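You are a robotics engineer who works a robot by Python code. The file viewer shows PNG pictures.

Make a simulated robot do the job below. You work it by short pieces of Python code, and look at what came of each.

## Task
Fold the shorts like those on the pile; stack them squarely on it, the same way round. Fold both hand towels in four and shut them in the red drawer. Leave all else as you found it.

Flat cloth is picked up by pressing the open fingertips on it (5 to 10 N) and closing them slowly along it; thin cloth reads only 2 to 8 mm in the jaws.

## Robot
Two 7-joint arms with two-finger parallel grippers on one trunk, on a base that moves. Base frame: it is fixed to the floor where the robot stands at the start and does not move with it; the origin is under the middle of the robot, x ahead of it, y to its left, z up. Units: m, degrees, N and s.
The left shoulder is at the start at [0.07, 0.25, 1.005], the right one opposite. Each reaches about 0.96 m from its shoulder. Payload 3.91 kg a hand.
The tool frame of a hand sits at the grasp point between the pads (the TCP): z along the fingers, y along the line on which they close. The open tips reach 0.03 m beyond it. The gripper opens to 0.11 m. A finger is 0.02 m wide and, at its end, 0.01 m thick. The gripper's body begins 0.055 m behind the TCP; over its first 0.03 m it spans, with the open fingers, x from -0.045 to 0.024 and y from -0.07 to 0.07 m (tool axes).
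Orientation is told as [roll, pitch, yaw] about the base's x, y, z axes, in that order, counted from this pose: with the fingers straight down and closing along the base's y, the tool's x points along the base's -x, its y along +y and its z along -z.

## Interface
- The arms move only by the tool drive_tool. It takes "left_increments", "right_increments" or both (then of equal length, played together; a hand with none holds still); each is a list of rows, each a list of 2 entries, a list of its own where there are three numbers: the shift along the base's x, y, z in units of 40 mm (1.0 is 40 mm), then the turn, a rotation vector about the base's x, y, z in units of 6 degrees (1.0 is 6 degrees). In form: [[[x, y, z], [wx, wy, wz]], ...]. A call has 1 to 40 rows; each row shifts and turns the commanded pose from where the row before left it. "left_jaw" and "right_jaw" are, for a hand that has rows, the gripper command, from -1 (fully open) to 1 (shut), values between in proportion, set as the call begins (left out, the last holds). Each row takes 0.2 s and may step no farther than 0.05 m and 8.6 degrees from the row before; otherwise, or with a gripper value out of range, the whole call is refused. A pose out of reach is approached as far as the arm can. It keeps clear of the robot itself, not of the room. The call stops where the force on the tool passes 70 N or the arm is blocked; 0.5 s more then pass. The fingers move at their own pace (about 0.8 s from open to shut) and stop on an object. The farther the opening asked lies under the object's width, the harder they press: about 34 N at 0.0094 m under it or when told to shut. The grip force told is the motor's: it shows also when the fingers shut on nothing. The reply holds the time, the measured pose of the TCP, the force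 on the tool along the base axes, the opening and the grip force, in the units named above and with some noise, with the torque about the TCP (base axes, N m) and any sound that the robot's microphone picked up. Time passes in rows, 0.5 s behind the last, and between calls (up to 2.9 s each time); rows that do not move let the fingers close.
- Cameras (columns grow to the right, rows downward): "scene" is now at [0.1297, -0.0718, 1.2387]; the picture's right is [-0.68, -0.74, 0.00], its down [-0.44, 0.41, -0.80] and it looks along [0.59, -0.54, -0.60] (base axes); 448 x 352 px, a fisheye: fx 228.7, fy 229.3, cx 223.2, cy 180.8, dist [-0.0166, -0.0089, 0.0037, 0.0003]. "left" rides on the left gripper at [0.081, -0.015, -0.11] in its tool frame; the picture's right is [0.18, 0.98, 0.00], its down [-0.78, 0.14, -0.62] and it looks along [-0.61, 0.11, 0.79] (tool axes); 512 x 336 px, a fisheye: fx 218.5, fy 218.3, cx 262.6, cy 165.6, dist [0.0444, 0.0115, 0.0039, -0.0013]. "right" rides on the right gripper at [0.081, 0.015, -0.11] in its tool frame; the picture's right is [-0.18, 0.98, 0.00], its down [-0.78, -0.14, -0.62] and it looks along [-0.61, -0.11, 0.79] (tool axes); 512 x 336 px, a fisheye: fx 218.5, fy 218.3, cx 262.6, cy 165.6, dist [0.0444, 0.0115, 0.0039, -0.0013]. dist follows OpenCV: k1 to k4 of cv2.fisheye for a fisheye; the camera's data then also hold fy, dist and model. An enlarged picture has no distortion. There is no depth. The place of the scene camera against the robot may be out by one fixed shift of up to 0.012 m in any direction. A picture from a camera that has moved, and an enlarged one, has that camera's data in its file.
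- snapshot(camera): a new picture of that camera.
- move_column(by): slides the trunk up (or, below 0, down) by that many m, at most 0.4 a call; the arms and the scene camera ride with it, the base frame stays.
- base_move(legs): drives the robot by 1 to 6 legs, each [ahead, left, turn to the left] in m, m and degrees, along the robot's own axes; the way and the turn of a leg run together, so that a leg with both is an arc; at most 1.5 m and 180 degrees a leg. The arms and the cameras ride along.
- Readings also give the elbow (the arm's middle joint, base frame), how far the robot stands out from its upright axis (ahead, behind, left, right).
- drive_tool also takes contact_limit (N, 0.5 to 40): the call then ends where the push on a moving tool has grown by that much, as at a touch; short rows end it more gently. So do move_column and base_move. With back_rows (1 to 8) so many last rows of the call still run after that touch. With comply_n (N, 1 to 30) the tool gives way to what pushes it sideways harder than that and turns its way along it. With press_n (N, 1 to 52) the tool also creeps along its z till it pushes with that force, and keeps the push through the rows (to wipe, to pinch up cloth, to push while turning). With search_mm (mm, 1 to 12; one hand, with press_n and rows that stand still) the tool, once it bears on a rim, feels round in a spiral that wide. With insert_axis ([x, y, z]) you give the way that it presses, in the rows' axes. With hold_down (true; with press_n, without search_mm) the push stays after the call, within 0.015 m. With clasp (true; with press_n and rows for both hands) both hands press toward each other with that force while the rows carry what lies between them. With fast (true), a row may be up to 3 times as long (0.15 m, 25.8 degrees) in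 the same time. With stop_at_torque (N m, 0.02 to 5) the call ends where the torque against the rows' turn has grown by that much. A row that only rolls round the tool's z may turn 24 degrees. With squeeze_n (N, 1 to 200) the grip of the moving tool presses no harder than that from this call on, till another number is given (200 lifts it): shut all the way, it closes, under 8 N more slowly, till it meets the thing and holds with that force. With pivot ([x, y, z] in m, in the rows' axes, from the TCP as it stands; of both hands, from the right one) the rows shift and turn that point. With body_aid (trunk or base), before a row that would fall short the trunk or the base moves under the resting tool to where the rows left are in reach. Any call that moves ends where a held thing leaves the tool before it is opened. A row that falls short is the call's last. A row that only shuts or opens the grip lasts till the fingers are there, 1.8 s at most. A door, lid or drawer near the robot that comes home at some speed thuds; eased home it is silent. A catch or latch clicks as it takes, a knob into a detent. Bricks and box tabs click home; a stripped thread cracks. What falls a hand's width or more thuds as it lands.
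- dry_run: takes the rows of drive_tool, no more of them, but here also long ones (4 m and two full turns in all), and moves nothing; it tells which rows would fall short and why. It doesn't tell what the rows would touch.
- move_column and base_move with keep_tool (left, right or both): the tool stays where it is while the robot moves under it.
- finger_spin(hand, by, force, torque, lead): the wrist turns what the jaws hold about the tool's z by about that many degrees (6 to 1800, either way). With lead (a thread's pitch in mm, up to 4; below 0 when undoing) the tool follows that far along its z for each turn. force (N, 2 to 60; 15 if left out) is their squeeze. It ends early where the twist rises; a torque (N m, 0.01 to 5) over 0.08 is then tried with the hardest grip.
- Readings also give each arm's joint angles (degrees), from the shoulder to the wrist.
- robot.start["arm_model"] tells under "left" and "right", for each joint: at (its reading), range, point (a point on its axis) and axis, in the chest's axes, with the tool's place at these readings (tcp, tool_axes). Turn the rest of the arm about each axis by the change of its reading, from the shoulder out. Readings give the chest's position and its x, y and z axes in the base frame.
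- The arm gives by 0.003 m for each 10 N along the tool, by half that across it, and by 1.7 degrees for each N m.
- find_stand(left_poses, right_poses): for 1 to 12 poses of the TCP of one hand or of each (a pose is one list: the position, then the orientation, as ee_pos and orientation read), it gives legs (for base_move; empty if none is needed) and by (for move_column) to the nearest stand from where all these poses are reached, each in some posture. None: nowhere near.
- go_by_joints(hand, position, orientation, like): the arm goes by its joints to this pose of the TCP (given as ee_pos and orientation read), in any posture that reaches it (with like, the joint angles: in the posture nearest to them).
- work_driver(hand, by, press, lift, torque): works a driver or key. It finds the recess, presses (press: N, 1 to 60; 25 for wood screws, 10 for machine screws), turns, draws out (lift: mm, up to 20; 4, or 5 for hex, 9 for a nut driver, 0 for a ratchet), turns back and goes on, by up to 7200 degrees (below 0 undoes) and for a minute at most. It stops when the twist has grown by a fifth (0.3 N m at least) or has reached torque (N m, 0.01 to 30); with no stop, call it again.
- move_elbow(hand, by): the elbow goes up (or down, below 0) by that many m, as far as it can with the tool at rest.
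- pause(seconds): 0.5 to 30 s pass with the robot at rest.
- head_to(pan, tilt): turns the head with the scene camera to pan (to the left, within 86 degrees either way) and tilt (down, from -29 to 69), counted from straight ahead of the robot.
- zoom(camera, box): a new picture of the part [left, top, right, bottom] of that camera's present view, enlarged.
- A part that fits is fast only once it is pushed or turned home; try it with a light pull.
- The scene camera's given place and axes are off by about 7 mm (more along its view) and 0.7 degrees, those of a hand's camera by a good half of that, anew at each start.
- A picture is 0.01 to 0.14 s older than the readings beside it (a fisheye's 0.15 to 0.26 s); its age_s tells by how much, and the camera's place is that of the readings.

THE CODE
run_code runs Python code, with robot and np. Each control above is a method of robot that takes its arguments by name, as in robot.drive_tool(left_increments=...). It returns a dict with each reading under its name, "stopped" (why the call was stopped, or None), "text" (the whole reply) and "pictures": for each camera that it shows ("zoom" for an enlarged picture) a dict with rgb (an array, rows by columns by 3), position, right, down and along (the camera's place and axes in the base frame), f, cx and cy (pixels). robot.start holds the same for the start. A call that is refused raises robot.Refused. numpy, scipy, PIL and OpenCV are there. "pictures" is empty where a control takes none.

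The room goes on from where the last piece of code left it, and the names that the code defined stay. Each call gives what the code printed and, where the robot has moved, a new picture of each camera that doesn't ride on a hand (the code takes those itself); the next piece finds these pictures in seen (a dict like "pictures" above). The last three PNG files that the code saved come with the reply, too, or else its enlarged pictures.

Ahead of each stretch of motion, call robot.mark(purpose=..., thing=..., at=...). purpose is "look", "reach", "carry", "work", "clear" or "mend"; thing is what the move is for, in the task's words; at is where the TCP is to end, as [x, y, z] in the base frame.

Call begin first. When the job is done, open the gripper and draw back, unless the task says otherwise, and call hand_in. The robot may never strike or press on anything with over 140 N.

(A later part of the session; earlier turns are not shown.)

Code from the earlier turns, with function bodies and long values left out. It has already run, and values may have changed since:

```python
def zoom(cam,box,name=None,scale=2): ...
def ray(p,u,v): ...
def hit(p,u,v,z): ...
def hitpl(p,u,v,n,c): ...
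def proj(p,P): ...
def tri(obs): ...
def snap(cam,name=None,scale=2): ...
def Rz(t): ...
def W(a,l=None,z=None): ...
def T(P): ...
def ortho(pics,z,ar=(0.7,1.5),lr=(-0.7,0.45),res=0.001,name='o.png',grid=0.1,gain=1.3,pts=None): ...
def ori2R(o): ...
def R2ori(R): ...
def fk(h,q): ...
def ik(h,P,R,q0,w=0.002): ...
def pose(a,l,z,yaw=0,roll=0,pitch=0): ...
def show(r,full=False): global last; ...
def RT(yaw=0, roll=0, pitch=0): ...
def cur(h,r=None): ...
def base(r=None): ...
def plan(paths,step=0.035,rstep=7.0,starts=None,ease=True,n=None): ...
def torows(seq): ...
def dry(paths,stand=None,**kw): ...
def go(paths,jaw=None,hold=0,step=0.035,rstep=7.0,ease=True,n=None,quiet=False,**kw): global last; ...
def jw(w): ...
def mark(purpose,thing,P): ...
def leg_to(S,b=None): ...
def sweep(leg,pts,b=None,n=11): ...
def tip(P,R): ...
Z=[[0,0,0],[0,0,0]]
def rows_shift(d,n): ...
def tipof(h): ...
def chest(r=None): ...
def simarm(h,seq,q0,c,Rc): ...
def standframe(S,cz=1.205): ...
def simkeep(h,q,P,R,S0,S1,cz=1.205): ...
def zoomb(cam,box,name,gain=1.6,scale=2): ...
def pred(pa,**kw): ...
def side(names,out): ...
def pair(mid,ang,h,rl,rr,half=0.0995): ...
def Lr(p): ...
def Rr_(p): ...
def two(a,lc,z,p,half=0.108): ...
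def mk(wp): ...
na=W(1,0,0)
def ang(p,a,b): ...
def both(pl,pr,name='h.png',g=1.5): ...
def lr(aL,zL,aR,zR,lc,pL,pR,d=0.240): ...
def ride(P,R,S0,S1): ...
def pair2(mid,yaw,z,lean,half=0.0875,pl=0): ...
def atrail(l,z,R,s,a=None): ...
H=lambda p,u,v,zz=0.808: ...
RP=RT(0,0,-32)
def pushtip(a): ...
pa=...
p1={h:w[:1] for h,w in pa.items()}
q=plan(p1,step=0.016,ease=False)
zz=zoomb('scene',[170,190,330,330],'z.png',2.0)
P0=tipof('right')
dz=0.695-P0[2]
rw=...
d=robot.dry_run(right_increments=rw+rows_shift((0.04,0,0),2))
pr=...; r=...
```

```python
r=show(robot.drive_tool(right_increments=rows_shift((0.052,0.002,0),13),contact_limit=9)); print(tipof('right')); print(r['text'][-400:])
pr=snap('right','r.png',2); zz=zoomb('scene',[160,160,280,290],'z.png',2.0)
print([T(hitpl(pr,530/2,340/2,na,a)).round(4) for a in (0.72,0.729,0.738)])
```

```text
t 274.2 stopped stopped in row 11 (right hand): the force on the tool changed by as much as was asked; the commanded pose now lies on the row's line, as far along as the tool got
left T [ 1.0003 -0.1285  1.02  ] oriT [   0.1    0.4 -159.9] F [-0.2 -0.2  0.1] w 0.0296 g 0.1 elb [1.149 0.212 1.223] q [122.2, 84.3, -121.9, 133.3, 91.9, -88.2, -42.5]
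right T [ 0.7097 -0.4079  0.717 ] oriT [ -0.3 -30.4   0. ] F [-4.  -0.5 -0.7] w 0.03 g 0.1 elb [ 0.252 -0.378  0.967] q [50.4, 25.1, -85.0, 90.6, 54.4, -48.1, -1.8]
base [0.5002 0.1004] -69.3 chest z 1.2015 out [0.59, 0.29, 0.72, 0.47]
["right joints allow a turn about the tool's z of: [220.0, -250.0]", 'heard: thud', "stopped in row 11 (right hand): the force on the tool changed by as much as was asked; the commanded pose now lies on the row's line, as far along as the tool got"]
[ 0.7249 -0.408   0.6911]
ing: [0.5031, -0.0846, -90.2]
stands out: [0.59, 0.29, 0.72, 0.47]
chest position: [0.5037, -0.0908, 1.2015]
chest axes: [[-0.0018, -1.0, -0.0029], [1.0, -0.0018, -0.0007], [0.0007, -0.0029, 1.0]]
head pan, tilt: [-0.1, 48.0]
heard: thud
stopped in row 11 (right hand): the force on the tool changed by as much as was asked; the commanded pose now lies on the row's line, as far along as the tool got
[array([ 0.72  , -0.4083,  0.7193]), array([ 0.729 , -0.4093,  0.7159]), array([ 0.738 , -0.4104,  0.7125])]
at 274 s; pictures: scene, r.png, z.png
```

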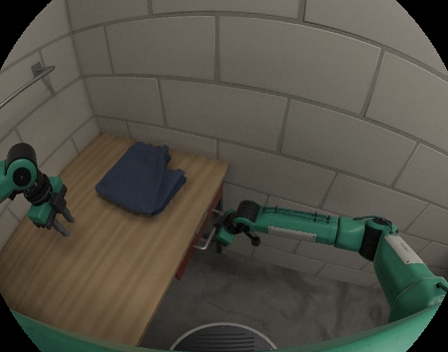

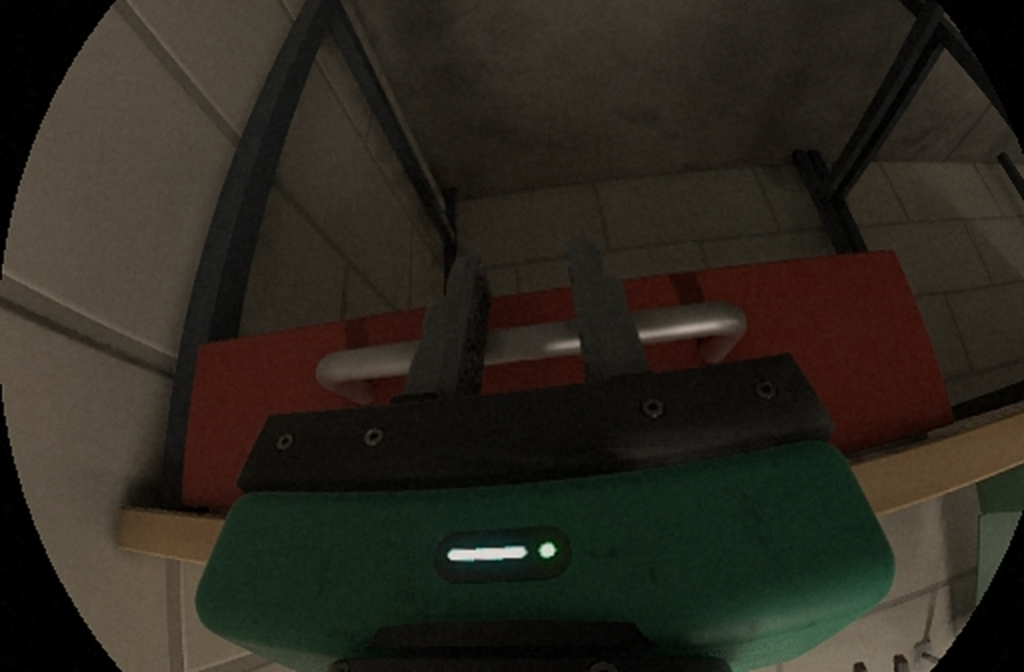

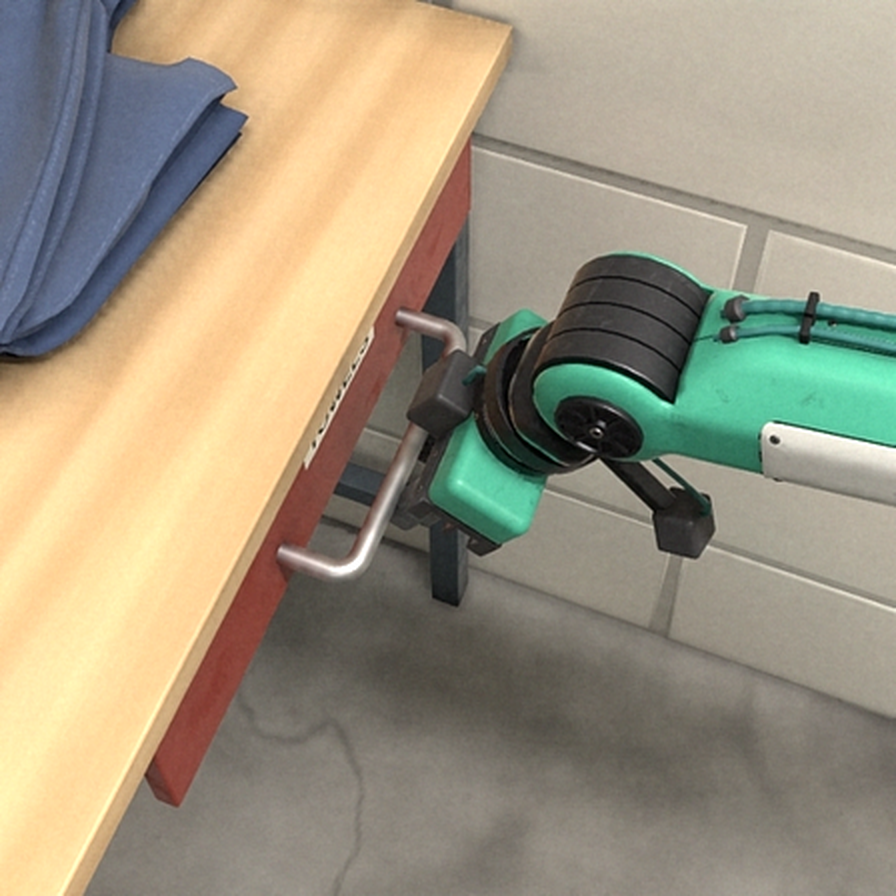

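```python
pl=snap('left','l.png',2)
u,v=proj(pl,W(0.98,-0.59,0.89))[:2] if np.ndim(proj(pl,W(0.98,-0.59,0.89)))==1 else proj(pl,W(0.98,-0.59,0.89))[0][:2]
print(u,v)
zl=zoomb('left',[int(max(0,u-90)),int(max(0,v-70)),int(min(512,u+40)),int(min(336,v+60))],'z.png',2.0)
zq=zoomb('scene',[90,125,200,225],'p.png',1.9)
```

```text
435.1302748115835 216.30430821260532
at 274 s; pictures: l.png, z.png, p.png
```

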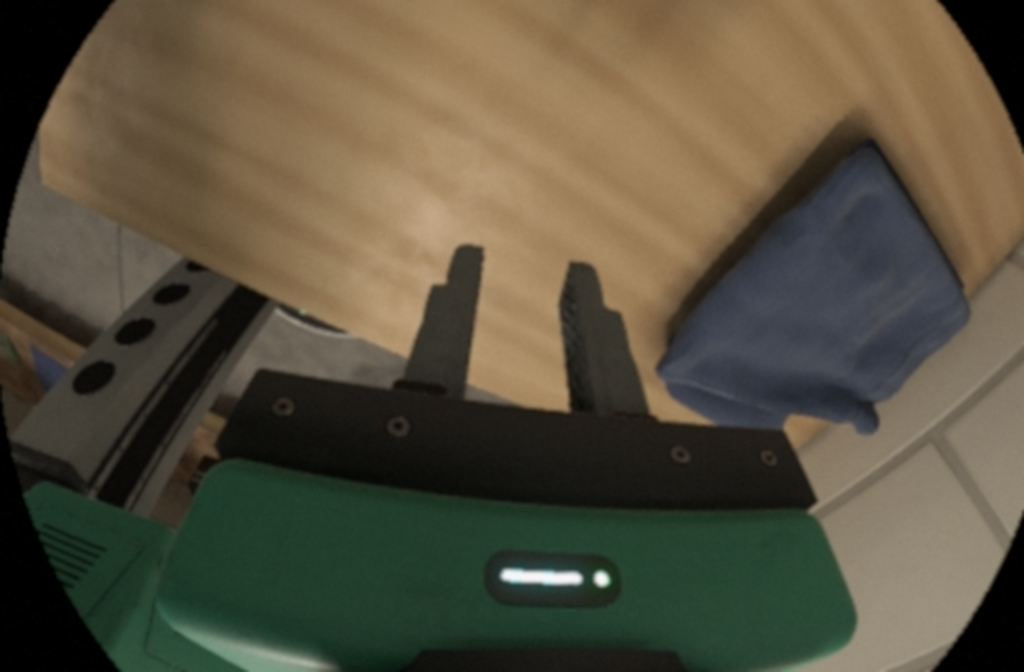

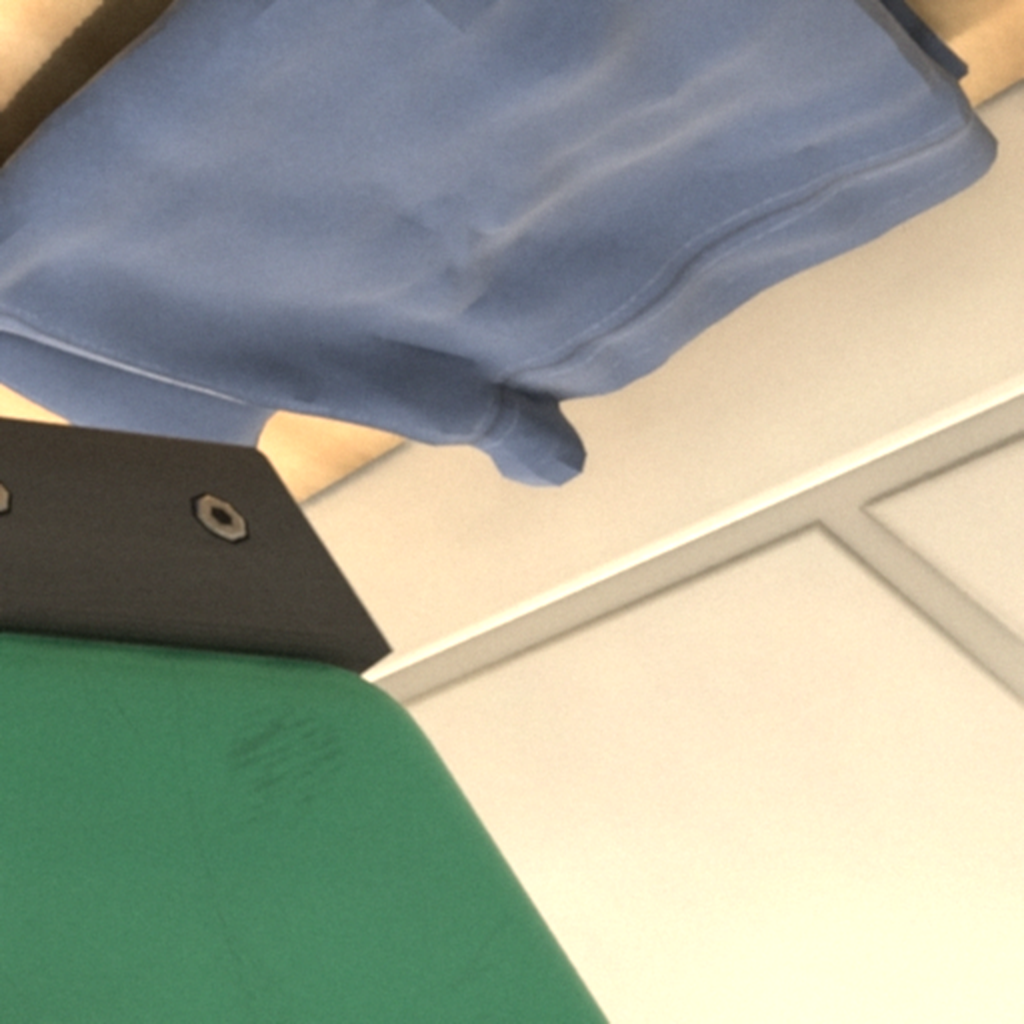

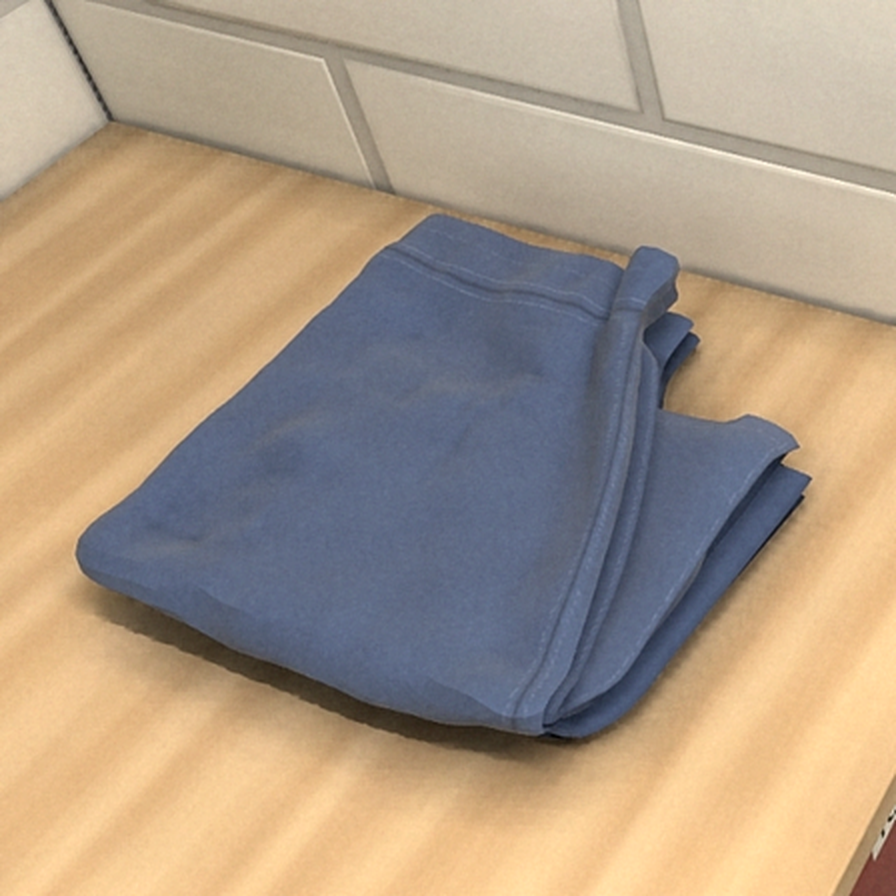

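```python
print(zl['rgb'].shape)
for nm,(a1,b1),(a2,b2) in [('tip top',(655,250),(570,480)),('ridge at seam',(625,303),(490,437)),('valley at seam',(608,318),(510,378)),('far waist corner',(438,214),(995,150)),('far seam',(385,247),(972,120)),('valley waist edge',(625,268),(565,400))]:
    P,e=tri([(zq,a1/2,b1/2),(zl,a2/2,b2/2)]); print(nm,T(P).round(3),e)
for nm,(u,v),zz_ in [('pile waist corner',(693,322),0.84),('pile waist corner2',(699,340),0.82),('hem corner',(798,447),0.855),('pile hem',(811,480),0.83)]:
    print(nm,H(zq,u,v,zz_).round(3))
```

```text
(512, 512, 3)
tip top [ 0.984 -0.573  0.895] [0.0068, 0.0068]
ridge at seam [ 0.981 -0.536  0.887] [0.0053, 0.0053]
valley at seam [ 0.999 -0.541  0.867] [0.0061, 0.0061]
far waist corner [ 1.149 -0.593  0.856] [0.005, 0.005]
far seam [ 1.146 -0.546  0.869] [0.0056, 0.0056]
valley waist edge [ 1.005 -0.571  0.872] [0.0028, 0.0028]
pile waist corner [ 0.969 -0.572  0.84 ]
pile waist corner2 [ 0.972 -0.578  0.82 ]
hem corner [ 0.862 -0.494  0.855]
pile hem [ 0.859 -0.496  0.83 ]
at 274 s; pictures: none, as the robot has not moved
```

```python
pa={'right':[tip((0.675,-0.408,0.705),RP),tip((0.625,-0.42,0.80),RP),tip((0.62,-0.44,0.91),RP)]}
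d=dry(pa); pred(pa,step=0.04,ease=False)
if 'every row' in d['text']:
    mark('clear','the red drawer',pa['right'][-1][0])
    q=plan(pa,step=0.032); rw=torows(q['right'])
    r=show(robot.drive_tool(right_increments=rw,left_increments=[Z]*len(rw),right_jaw=-1,left_jaw=-1))
pr=snap('right','r.png',2)
uv=np.ravel(proj(pr,W(0.98,-0.55,0.87))); u,v=uv[:2]; print(u,v)
zr=zoomb('right',[int(u-42),int(v-42),int(u+42),int(v+42)],'z.png',2.6)
zz=zoomb('scene',[150,150,290,290],'p.png',2.0)
```

```text
dry 9 rows: every row is in reach
right err 0.000 elbow min [ 0.135 -0.403  0.968] max [ 0.254 -0.376  1.083] end [ 0.135 -0.403  1.083] wrist end [ 0.503 -0.44   1.097] q [ 65.  46. -76. 115.  74. -61.  -3.]
t 276.6 stopped None
left T [ 1.0004 -0.1295  1.0195] oriT [  -0.1    0.2 -159.9] F [-0.2 -0.1  0.1] w 0.11 g 0.0 elb [1.149 0.211 1.223] q [122.1, 84.2, -121.9, 133.1, 92.0, -88.1, -42.7]
right T [ 0.6045 -0.44    0.9365] oriT [ -0.1 -31.9  -0.1] F [-0.1  0.1 -0.4] w 0.11 g 0.1 elb [ 0.134 -0.404  1.081] q [64.8, 45.4, -75.6, 115.3, 73.5, -61.7, -2.3]
base [0.4999 0.1004] -69.4 chest z 1.2016 out [0.61, 0.29, 0.72, 0.6]
["left joints allow a turn about the tool's z of: [130.0, -210.0]", "right joints allow a turn about the tool's z of: [180.0, -170.0]"]
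239.26764225237432 196.78125965305696
at 277 s; pictures: scene, r.png, z.png, p.png
```

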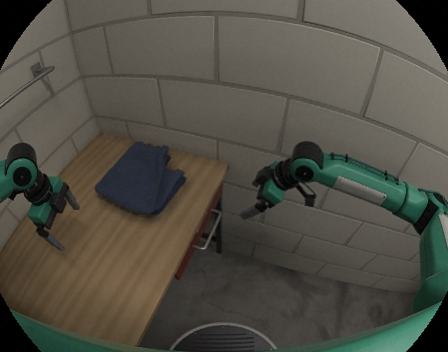

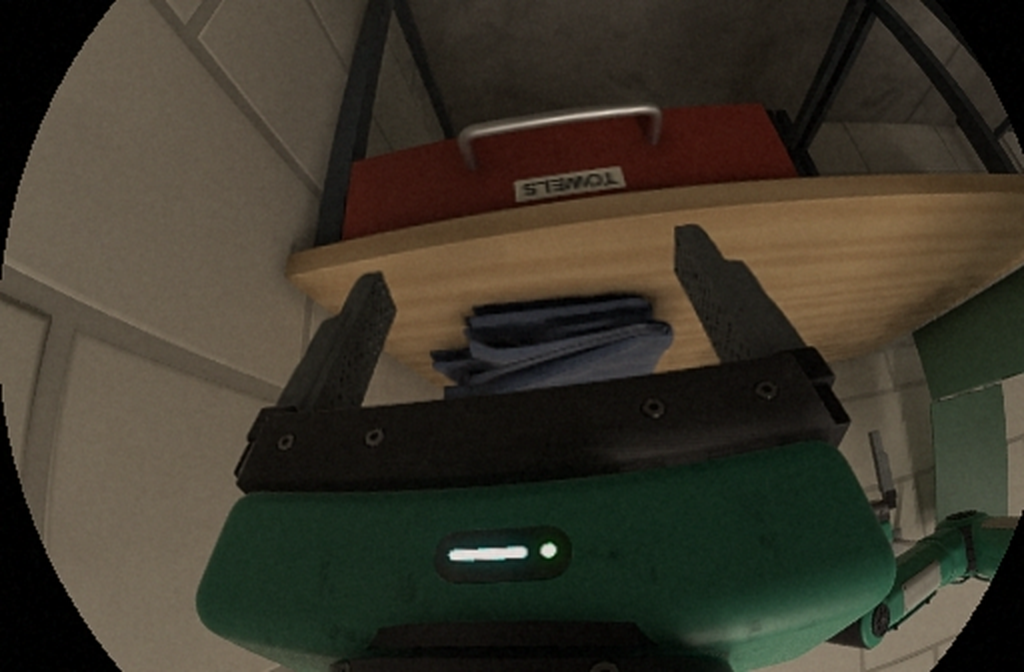

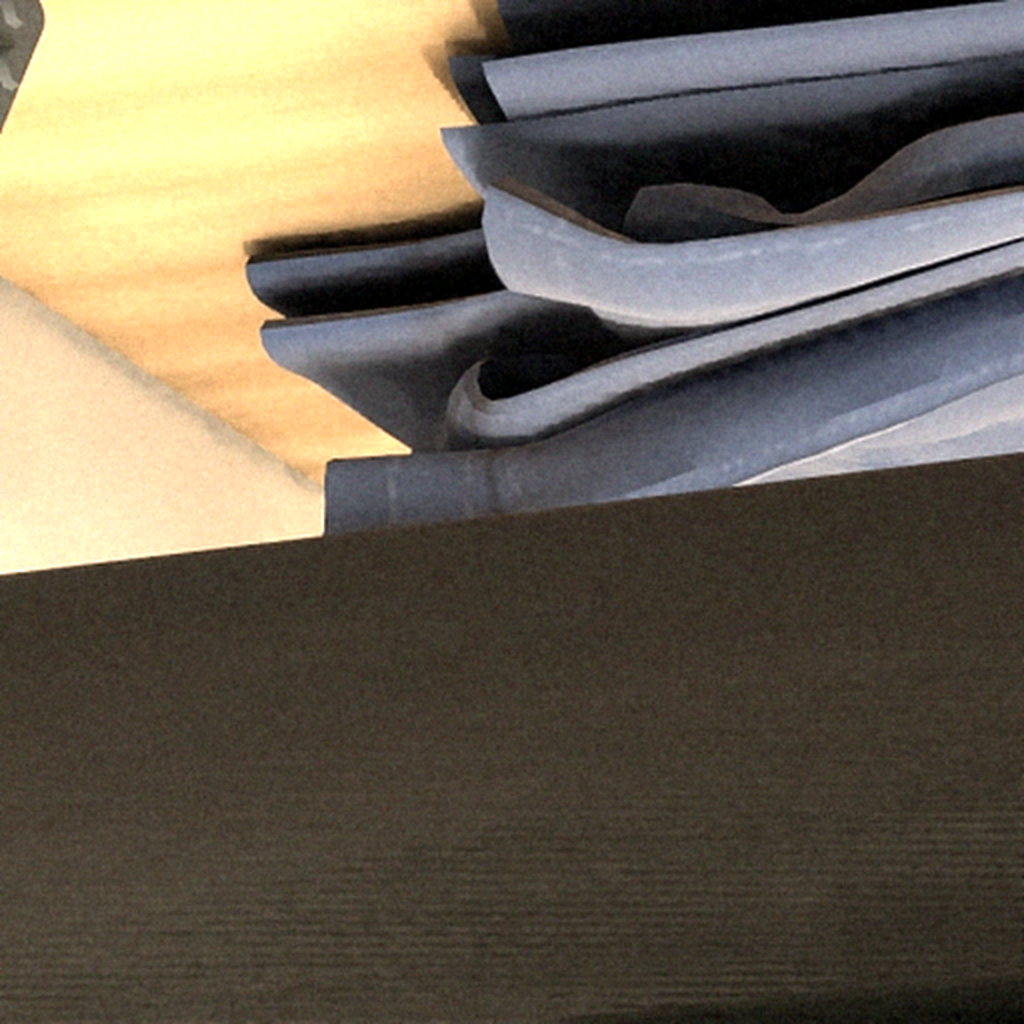

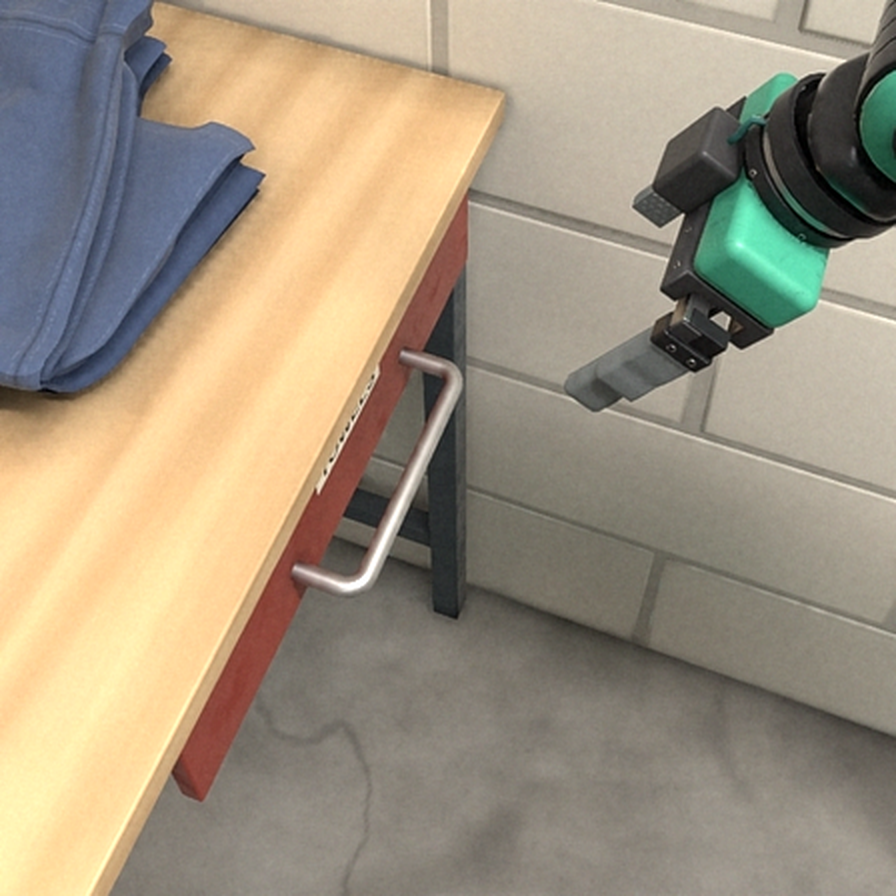

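```python
from PIL import Image
def saverot(p,name,gain=2.4,scale=2,gamma=0.8):
    im=(np.clip((p['rgb']/255.*gain),0,1)**gamma*255).astype(np.uint8)
    Image.fromarray(im[::-1,::-1]).resize((im.shape[1]*scale,im.shape[0]*scale),Image.BICUBIC).save(name)
def zacc(cam,box,n=4):
    ps=[robot.zoom(camera=cam,box=box)['pictures']['zoom'] for _ in range(n)]
    p=dict(ps[0]); p['rgb']=np.mean([x['rgb'].astype(float) for x in ps],0); return p
za=zacc('right',[208,105,345,242]); saverot(za,'a.png',2.6)
zb=zacc('right',[212,160,262,210]); saverot(zb,'b.png',3.2)
zc=zacc('scene',[145,138,190,183]); 
im=(np.clip((zc['rgb']/255.*2.6),0,1)**0.8*255).astype(np.uint8); Image.fromarray(im).resize((896,896),Image.BICUBIC).save('c.png')
```

```text
at 277 s; pictures: a.png, b.png, c.png
```

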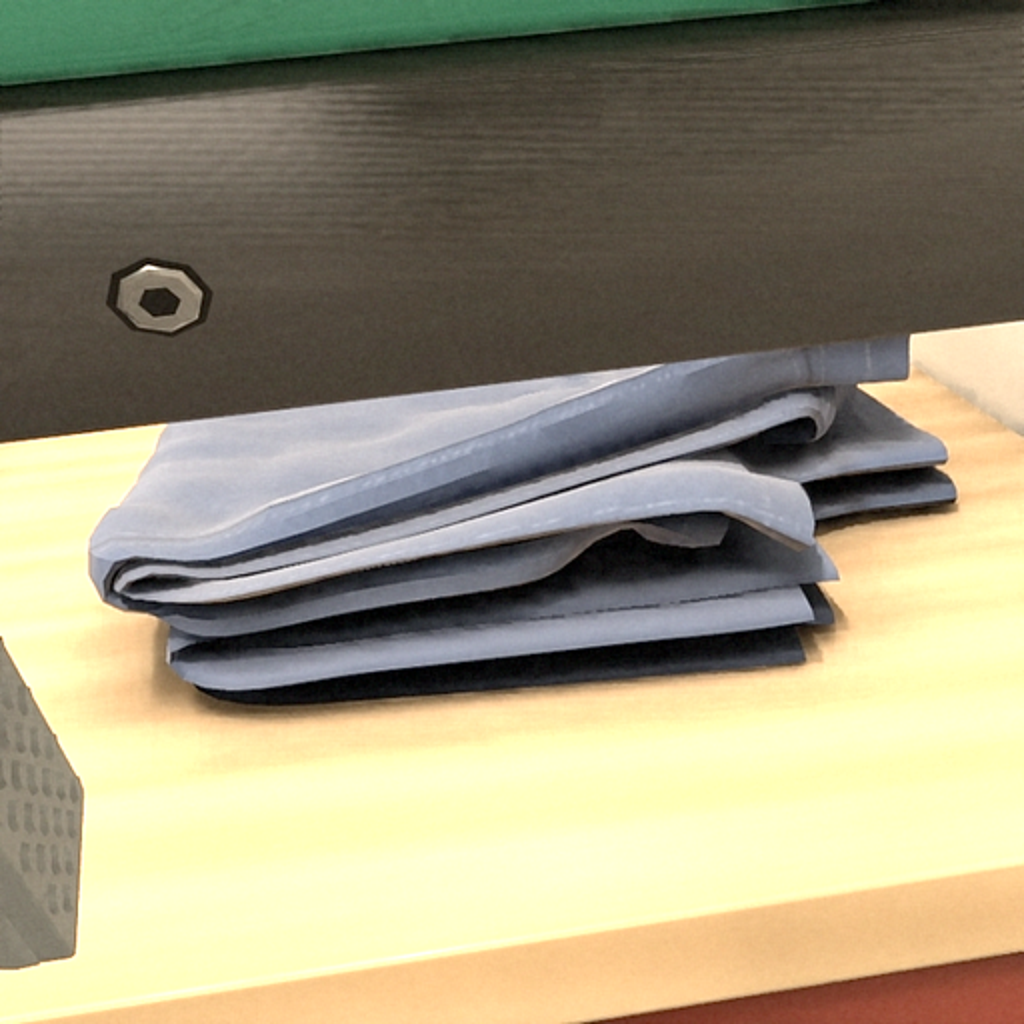

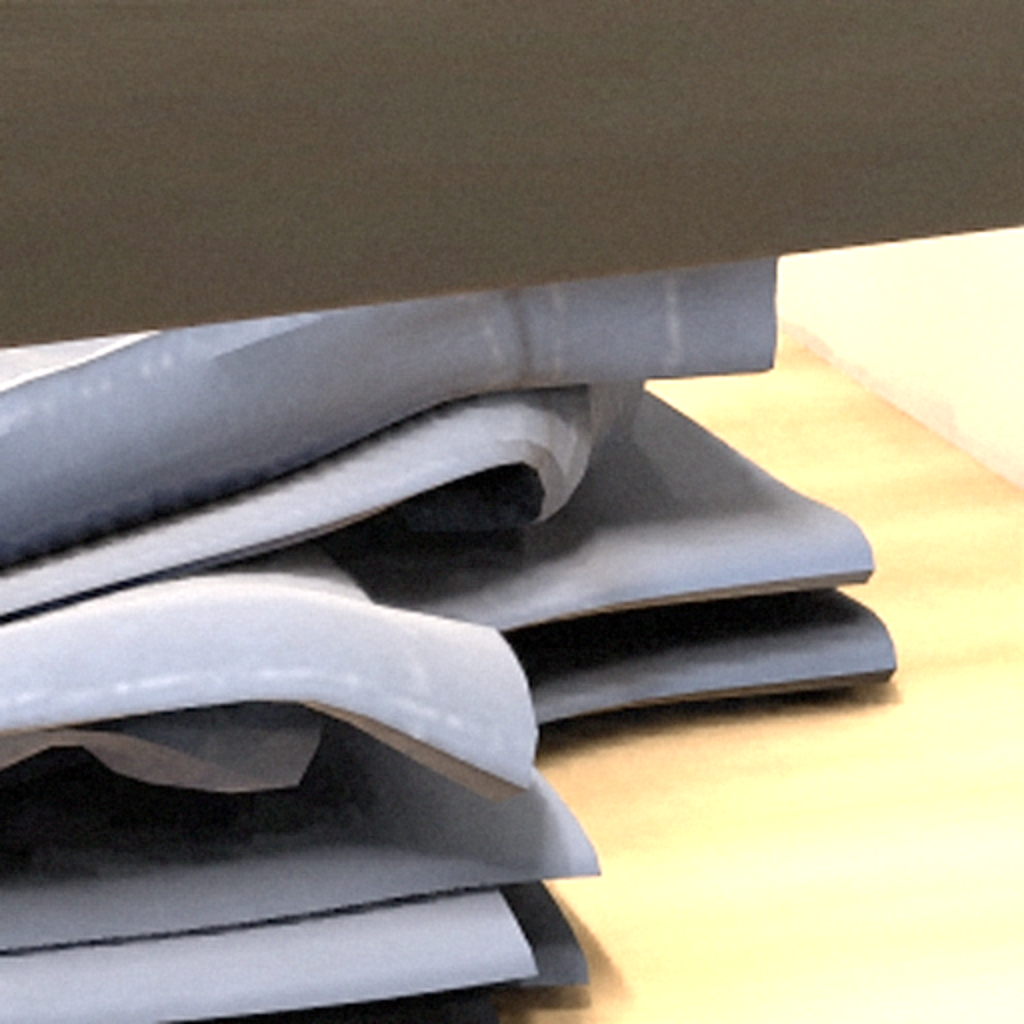

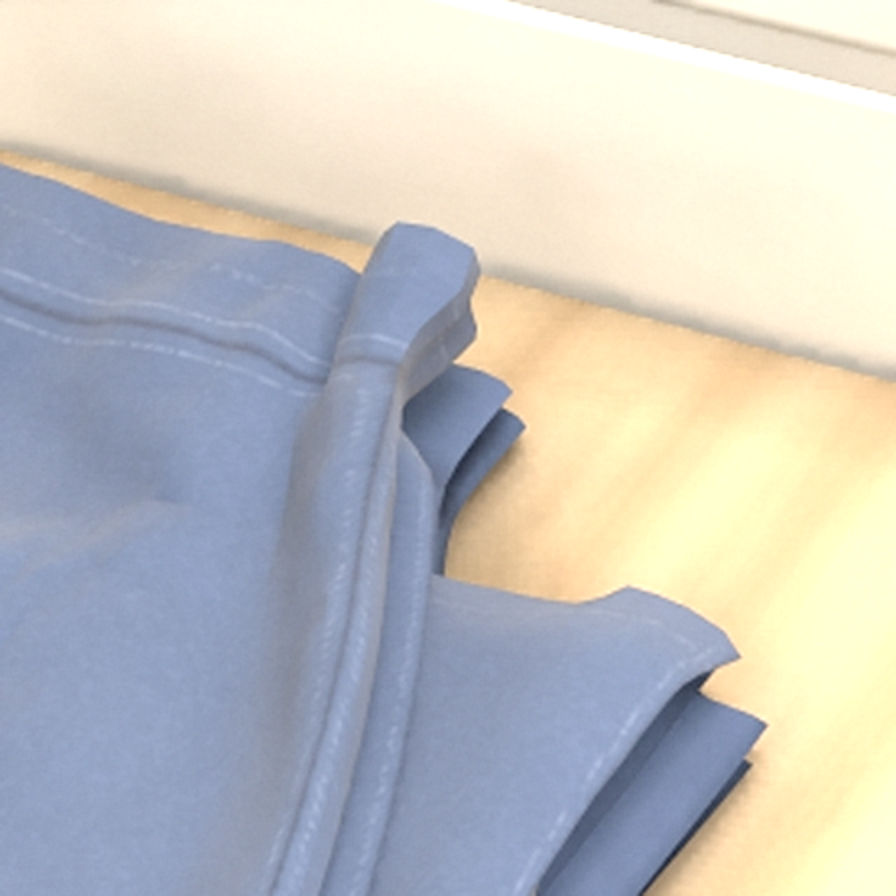

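Request:
hand_in()

```text
Handed in.
```

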